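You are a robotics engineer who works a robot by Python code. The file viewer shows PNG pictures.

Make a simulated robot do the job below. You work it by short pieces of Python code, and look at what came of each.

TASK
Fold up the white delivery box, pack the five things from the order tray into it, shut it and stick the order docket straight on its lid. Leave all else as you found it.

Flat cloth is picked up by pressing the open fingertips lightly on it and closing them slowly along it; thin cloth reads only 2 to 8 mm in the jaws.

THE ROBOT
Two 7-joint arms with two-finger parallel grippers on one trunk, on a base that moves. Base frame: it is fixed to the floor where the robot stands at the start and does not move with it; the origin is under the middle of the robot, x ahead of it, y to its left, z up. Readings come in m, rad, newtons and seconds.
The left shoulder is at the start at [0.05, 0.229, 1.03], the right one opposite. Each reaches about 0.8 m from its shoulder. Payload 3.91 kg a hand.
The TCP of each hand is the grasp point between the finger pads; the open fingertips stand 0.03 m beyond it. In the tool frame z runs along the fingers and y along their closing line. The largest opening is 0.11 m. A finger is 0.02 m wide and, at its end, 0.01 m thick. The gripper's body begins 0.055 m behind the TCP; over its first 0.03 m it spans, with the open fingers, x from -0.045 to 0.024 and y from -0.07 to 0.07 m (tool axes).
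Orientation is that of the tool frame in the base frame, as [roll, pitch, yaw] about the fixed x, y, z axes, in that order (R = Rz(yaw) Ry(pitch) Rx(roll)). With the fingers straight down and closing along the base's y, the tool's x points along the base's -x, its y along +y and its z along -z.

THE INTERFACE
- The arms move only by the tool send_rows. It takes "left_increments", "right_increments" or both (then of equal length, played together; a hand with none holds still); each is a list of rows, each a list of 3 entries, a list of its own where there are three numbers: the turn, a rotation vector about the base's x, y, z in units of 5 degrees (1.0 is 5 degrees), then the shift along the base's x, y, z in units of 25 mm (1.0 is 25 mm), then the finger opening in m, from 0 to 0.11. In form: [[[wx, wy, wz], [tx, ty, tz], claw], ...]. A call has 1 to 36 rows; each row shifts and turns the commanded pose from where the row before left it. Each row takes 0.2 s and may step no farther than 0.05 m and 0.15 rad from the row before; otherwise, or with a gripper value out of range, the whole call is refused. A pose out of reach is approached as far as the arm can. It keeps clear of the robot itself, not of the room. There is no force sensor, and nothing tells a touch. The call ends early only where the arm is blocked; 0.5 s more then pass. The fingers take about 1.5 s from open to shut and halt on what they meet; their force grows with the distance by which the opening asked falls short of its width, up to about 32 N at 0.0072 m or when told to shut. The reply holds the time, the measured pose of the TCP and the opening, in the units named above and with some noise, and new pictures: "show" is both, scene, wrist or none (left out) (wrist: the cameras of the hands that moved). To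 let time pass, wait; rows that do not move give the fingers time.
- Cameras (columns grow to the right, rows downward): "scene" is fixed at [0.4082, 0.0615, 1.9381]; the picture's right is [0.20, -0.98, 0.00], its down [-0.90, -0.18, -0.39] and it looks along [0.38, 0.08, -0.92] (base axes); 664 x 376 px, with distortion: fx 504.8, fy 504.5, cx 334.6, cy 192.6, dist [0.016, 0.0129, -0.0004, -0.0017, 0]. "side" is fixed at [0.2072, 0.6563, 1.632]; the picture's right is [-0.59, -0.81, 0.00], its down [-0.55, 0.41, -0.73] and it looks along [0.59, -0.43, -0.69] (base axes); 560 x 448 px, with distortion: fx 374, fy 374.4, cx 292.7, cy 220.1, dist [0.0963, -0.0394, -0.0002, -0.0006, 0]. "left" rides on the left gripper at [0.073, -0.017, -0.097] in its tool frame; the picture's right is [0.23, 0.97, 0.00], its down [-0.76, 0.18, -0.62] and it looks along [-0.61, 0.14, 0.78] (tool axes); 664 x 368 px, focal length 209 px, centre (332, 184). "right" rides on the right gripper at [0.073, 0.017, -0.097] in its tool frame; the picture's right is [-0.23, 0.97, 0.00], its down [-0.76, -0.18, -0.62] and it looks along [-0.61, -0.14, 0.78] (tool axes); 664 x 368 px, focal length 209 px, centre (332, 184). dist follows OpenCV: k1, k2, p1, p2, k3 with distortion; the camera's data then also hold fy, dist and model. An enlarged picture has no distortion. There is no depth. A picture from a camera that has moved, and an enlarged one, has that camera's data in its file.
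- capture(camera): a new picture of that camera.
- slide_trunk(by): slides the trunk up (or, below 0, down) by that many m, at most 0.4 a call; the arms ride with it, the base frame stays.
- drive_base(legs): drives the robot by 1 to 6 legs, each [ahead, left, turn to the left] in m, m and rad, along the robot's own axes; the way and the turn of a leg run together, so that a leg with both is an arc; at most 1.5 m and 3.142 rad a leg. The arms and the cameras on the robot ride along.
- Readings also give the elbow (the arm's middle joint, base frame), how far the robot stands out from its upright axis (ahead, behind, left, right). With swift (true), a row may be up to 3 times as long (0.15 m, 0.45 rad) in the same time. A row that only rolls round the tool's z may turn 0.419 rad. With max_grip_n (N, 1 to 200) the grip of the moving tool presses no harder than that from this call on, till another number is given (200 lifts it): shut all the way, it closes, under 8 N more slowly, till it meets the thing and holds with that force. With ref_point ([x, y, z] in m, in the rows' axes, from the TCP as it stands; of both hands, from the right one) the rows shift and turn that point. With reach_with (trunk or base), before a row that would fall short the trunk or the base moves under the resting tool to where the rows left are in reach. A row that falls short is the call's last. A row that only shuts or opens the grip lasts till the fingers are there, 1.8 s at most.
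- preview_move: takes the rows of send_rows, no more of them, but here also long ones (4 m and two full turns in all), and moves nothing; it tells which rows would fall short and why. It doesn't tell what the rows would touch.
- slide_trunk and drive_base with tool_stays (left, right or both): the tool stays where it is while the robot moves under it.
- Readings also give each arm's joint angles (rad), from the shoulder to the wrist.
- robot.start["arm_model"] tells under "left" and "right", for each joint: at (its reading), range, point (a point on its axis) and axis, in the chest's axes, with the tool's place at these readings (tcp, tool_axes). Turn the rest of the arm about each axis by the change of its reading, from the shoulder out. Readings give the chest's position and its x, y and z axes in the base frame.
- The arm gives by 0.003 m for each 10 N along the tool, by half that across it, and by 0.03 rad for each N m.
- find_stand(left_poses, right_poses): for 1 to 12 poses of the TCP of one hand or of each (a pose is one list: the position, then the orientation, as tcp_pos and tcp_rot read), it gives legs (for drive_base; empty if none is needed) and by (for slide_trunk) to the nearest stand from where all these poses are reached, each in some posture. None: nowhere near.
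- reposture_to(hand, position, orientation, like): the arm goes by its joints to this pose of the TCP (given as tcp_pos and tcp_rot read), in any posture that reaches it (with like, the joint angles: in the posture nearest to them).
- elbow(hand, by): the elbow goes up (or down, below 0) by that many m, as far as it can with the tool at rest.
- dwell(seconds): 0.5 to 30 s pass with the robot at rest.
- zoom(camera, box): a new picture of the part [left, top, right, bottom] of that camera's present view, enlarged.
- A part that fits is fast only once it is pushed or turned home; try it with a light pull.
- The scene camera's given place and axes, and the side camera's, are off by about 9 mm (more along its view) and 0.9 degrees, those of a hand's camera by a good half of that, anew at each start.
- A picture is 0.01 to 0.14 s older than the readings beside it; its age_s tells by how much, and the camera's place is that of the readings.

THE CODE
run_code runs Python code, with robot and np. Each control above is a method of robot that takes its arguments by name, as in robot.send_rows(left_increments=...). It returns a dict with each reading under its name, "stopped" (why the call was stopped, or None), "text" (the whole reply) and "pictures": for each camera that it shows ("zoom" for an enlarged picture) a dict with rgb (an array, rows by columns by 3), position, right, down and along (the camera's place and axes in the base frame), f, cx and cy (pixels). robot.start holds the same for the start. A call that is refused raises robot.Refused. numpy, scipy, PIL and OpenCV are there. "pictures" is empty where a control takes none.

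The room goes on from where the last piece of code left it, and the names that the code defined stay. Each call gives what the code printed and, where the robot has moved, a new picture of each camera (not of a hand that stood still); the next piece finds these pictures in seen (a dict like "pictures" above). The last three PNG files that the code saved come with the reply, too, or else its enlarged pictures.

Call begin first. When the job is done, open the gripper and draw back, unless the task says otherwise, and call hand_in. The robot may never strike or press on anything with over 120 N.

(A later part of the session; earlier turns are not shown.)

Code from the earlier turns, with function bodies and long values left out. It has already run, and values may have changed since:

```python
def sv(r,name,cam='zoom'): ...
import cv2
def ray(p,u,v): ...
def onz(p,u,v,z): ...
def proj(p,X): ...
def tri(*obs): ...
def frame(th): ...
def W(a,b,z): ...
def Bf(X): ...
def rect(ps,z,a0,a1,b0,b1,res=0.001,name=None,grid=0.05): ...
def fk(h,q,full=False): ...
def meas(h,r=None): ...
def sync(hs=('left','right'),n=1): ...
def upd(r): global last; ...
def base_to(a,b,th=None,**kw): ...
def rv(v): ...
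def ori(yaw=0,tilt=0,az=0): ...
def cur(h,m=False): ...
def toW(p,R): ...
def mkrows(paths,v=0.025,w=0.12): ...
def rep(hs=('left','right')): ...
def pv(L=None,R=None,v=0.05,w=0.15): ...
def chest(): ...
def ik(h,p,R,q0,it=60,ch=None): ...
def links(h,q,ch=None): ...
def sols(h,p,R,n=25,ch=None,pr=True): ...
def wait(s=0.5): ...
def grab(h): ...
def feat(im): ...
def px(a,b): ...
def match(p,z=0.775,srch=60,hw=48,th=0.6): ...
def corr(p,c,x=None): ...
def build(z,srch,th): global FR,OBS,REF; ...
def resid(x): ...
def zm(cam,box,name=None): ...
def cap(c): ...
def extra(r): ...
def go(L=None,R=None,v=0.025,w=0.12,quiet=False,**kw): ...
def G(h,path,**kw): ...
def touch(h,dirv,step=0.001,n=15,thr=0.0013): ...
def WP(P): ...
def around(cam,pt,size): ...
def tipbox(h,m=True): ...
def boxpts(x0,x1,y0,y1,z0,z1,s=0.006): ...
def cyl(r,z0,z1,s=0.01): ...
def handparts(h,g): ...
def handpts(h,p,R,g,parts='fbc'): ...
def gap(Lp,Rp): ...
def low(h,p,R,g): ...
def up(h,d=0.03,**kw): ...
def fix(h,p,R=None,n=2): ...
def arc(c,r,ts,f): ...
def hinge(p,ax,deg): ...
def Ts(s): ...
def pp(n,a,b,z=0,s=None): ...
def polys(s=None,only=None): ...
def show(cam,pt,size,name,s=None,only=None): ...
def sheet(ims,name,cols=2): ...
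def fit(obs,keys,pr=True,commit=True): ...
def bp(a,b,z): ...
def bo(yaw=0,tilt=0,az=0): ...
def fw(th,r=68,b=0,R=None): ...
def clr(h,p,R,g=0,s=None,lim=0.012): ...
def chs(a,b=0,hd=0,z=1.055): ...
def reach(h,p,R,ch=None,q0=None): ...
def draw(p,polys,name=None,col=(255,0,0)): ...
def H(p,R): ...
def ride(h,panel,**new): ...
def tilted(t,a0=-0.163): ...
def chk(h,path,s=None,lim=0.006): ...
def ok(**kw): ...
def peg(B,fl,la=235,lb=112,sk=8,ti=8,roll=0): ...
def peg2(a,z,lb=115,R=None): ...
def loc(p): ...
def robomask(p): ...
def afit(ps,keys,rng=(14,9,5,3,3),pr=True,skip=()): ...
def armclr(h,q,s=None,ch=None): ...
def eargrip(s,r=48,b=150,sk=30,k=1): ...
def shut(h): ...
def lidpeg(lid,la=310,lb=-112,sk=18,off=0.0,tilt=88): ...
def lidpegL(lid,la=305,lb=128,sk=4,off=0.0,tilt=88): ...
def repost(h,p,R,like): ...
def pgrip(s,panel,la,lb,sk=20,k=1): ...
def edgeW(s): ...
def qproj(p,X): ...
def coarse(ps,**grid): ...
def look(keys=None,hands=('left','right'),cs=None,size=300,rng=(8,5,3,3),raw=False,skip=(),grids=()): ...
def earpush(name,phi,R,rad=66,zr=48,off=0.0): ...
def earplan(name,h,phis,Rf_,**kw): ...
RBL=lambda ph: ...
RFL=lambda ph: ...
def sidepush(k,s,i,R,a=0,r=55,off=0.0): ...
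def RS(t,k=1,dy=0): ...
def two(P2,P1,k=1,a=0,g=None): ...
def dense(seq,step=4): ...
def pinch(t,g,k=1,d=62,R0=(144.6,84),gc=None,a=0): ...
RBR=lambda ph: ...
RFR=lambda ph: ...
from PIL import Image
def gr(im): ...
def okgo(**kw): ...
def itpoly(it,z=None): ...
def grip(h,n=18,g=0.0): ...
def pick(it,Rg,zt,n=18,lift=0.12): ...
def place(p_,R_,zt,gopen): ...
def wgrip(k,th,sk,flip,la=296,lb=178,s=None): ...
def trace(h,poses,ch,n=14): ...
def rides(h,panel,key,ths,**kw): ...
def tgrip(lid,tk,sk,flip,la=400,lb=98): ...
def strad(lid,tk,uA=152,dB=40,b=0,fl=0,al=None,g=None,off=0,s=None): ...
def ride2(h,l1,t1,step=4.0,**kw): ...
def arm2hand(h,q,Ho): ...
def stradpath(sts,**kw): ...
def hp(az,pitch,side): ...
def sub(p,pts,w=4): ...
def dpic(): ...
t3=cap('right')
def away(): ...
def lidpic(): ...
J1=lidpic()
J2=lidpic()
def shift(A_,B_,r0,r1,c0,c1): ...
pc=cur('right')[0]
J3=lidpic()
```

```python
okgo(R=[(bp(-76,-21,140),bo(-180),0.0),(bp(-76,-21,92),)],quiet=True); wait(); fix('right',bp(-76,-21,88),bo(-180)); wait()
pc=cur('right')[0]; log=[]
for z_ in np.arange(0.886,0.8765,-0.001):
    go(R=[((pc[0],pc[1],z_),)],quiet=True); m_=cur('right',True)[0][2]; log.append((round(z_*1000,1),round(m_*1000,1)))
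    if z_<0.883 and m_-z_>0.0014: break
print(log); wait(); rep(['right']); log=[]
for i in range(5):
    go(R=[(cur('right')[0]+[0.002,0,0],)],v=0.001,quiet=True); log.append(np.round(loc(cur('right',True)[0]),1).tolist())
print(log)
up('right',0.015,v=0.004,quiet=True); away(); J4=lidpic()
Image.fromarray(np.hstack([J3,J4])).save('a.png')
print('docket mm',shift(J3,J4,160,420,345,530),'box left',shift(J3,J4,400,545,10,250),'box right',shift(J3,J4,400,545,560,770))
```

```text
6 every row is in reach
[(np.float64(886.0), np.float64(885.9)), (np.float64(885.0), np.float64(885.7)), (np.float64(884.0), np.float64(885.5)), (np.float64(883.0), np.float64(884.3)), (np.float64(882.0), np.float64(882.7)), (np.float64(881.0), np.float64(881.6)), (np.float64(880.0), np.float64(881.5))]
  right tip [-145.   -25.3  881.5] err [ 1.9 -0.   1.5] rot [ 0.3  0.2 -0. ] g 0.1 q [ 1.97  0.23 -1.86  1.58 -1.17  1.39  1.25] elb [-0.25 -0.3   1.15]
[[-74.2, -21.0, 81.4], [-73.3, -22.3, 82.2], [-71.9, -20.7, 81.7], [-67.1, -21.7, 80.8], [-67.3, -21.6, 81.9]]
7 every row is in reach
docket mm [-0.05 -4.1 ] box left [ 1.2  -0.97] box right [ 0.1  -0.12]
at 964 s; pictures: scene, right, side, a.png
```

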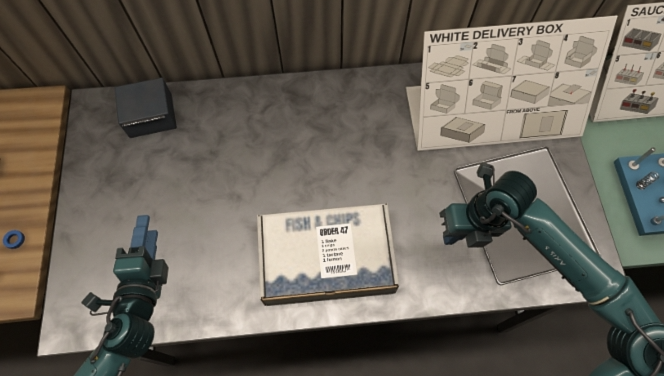

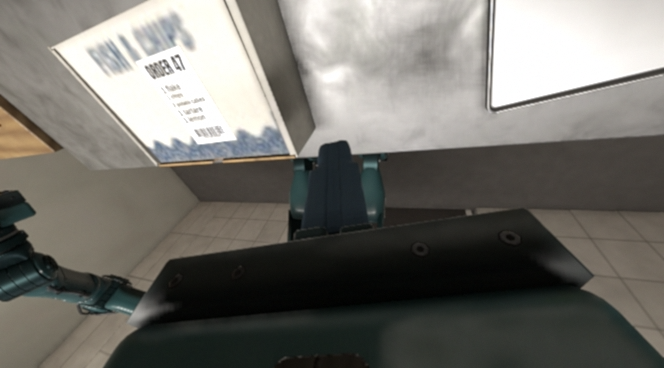

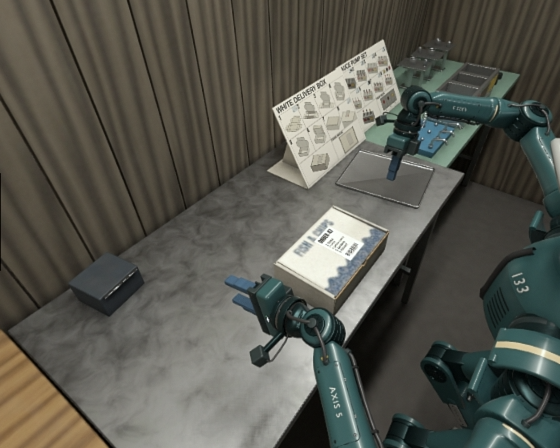

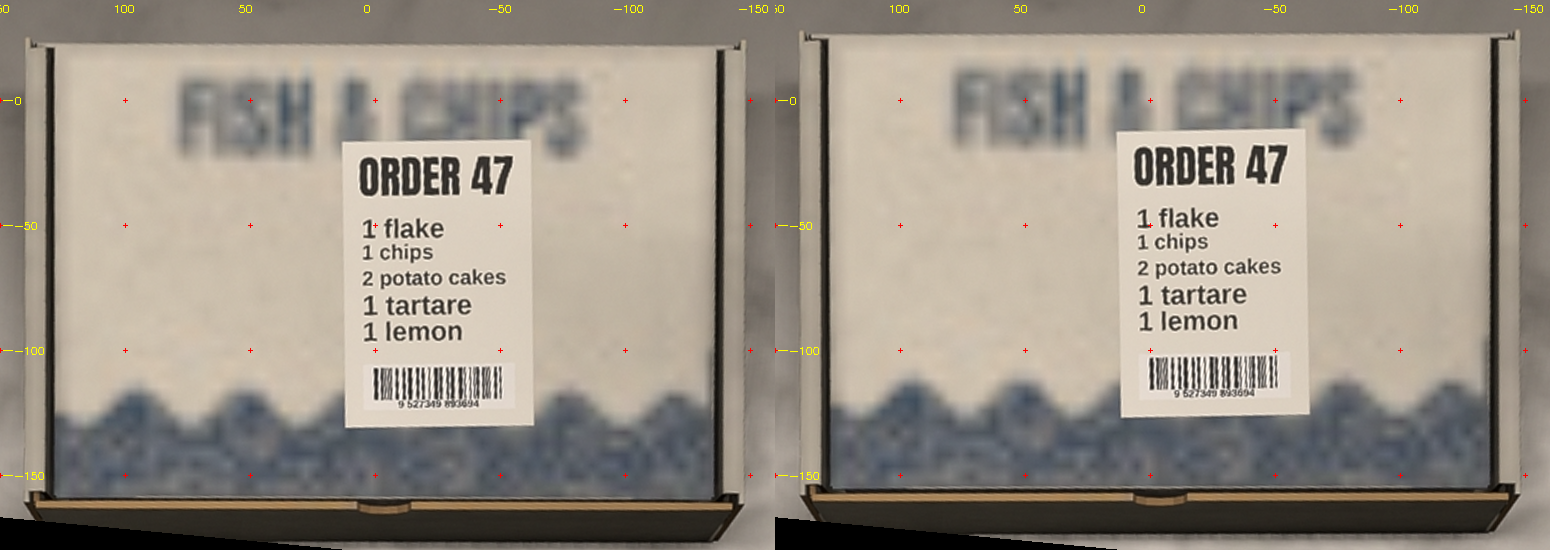

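```python
okgo(R=[((-0.12,-0.28,1.03),None,0.1)],L=[((-0.05,0.36,1.05),None,0.1)])
base_to(-0.80,-0.02); wait(); sync()
upd(robot.dwell(seconds=10)); rep()
J5=lidpic()
print('docket',shift(J4,J5,150,410,345,530),'print',shift(J4,J5,55,165,165,330))
print('relative to before the nudge: docket',shift(J3,J4,160,420,345,530),'print',shift(J3,J4,55,170,165,330))
z1=zm('side',around('side',bp(0,0,60),150)); z2=zm('scene',around('scene',bp(0,0,70),200)); z3=zm('side',around('side',bp(-70,120,70),60)); z4=zm('scene',around('scene',bp(-90,0,70),150))
sheet([z1['rgb'],z2['rgb'],z3['rgb'],z4['rgb']],'a.png')
s_now=cap('scene')['rgb']; s_0=robot.start['pictures']['scene']['rgb']; d_now=cap('side')['rgb']; d_0=robot.start['pictures']['side']['rgb']
Image.fromarray(np.hstack([s_0,s_now])).save('b.png'); Image.fromarray(np.hstack([d_0,d_now])).save('c.png')
```

```text
2 every row is in reach
  left tip [ -50.3  358.6 1048.6] err [-0.3 -1.4 -1.4] rot [ 0.  0. -0.] g 100.0 q [ 1.63  1.55 -1.37  2.18  0.78 -0.8  -0.61] elb [-0.51  0.52  1.04]
  right tip [-117.7 -281.3 1032. ] err [ 2.3 -1.3  2. ] rot [ 0.2  0.1 -0.1] g 99.9 q [ 2.13  0.91 -1.7   1.48 -1.03  1.74  0.66] elb [-0.36 -0.48  1.14]
base [-0.7944 -0.0203  0.    ] -0.61121443194771
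  left tip [-261.6  359.3 1049.9] err [0. 0. 0.] rot [0. 0. 0.] g 100.0 q [ 1.63  1.56 -1.37  2.18  0.78 -0.8  -0.61] elb [-0.72  0.52  1.04]
  right tip [-330.3 -279.1 1030.3] err [-0.  -0.1  0. ] rot [0. 0. 0.] g 99.9 q [ 2.12  0.91 -1.71  1.48 -1.03  1.74  0.66] elb [-0.57 -0.48  1.14]
docket [-0.   -0.01] print [-0.01 -0.01]
relative to before the nudge: docket [-0.05 -4.1 ] print [-0.03  0.04]
at 978 s; pictures: scene, right, left, side, a.png, b.png, c.png
```

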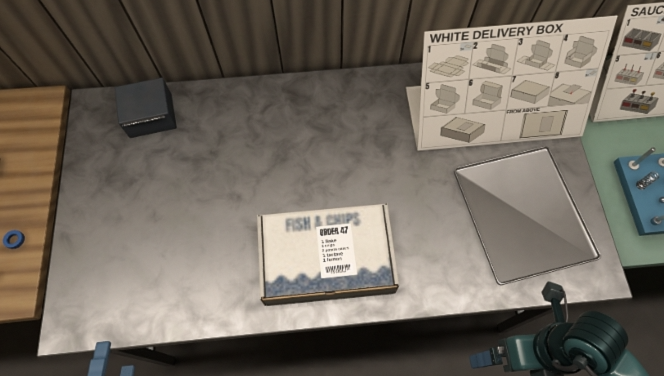

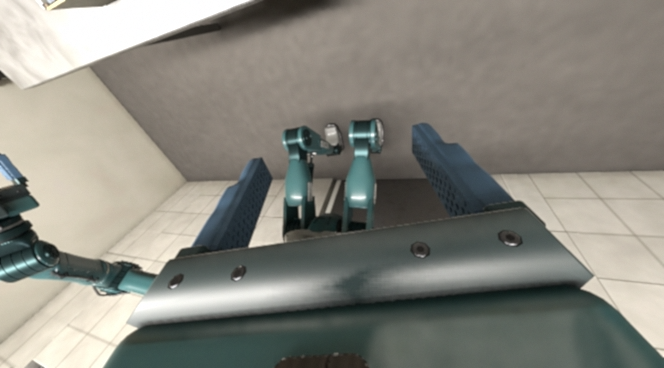

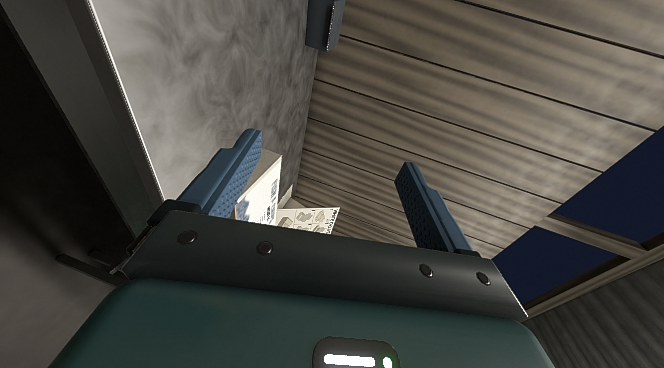

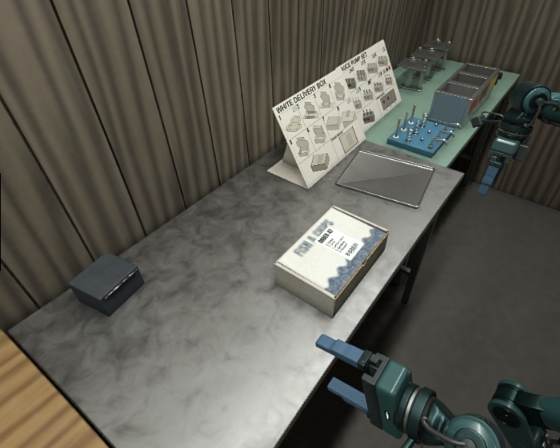

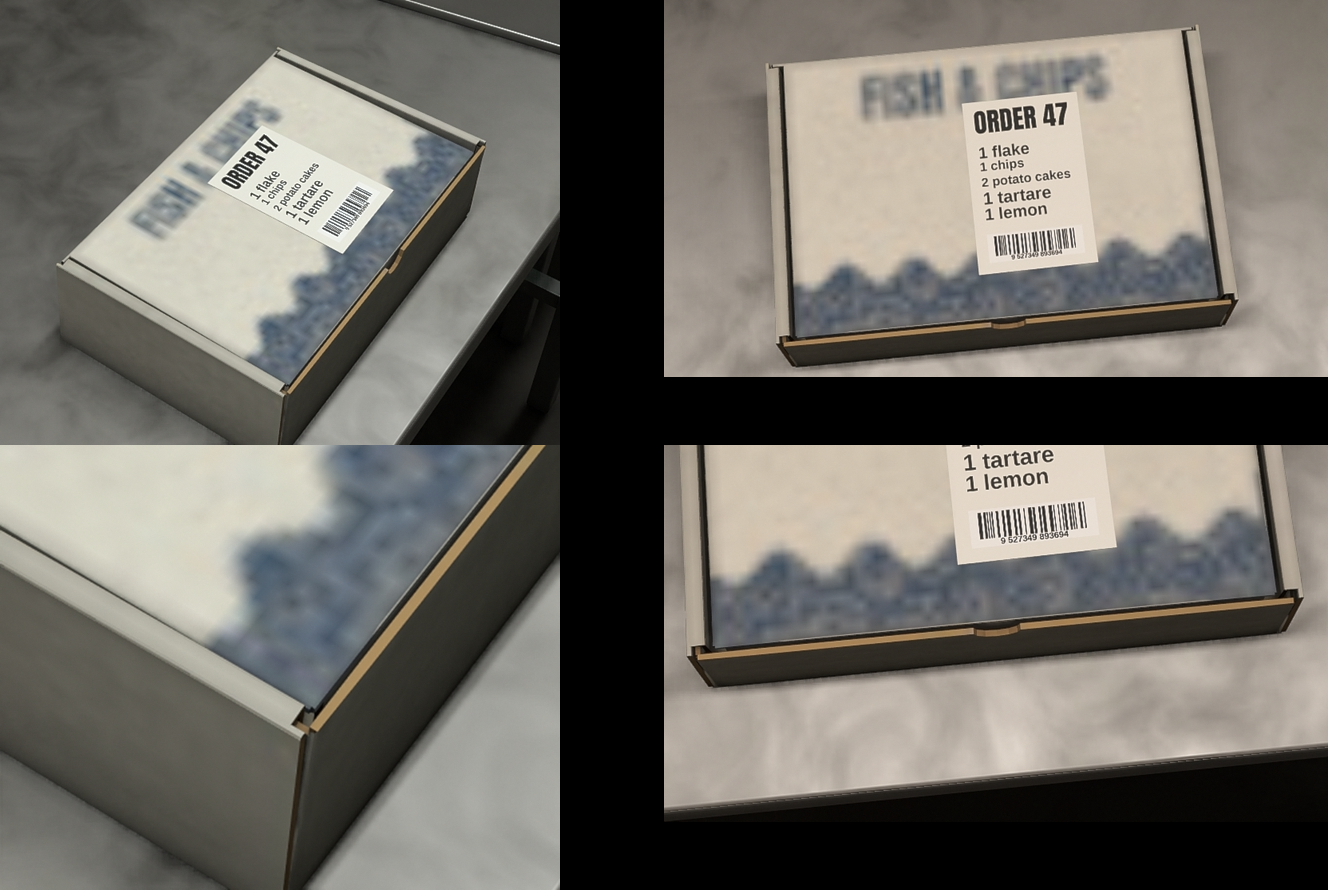

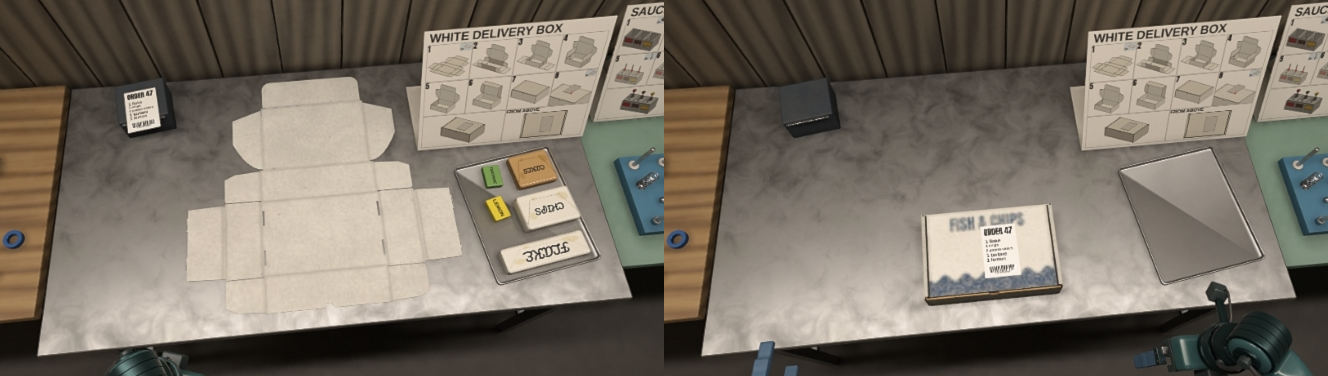

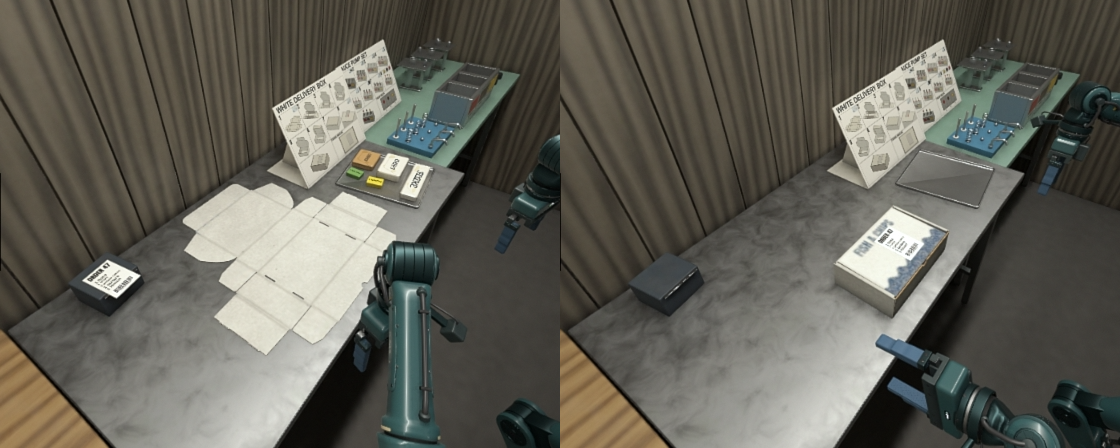

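```python
def tm(A_,B_,r0,r1,c0,c1,m=18):
    ga,gb=[cv2.GaussianBlur(cv2.cvtColor(I_,cv2.COLOR_RGB2GRAY).astype(np.float32),(0,0),1.5) for I_ in (A_,B_)]
    res=cv2.matchTemplate(gb[r0-m:r1+m,c0-m:c1+m],ga[r0:r1,c0:c1],cv2.TM_CCOEFF_NORMED); j,i=np.unravel_index(res.argmax(),res.shape)
    return 'right %.1f back %.1f mm (match %.2f)'%((i-m)*0.4,-(j-m)*0.4,res.max())
for n,b_ in {'docket':(160,420,350,525),'FISH print':(65,170,170,325),'waves left':(380,470,70,320),'waves right':(380,470,560,700),'thumb notch':(485,522,340,430),'rear right corner':(30,80,690,755)}.items(): print(n,tm(J3,J5,*b_))
```

```text
docket right 0.0 back 4.4 mm (match 0.98)
FISH print right -0.4 back 4.0 mm (match 1.00)
waves left right 0.4 back 3.6 mm (match 1.00)
waves right right 0.4 back 4.4 mm (match 1.00)
thumb notch right 0.4 back 3.6 mm (match 0.94)
rear right corner right -0.4 back 4.4 mm (match 0.99)
at 978 s; pictures: none, as the robot has not moved
```

Request:
hand_in()

```text
Handed in.
```

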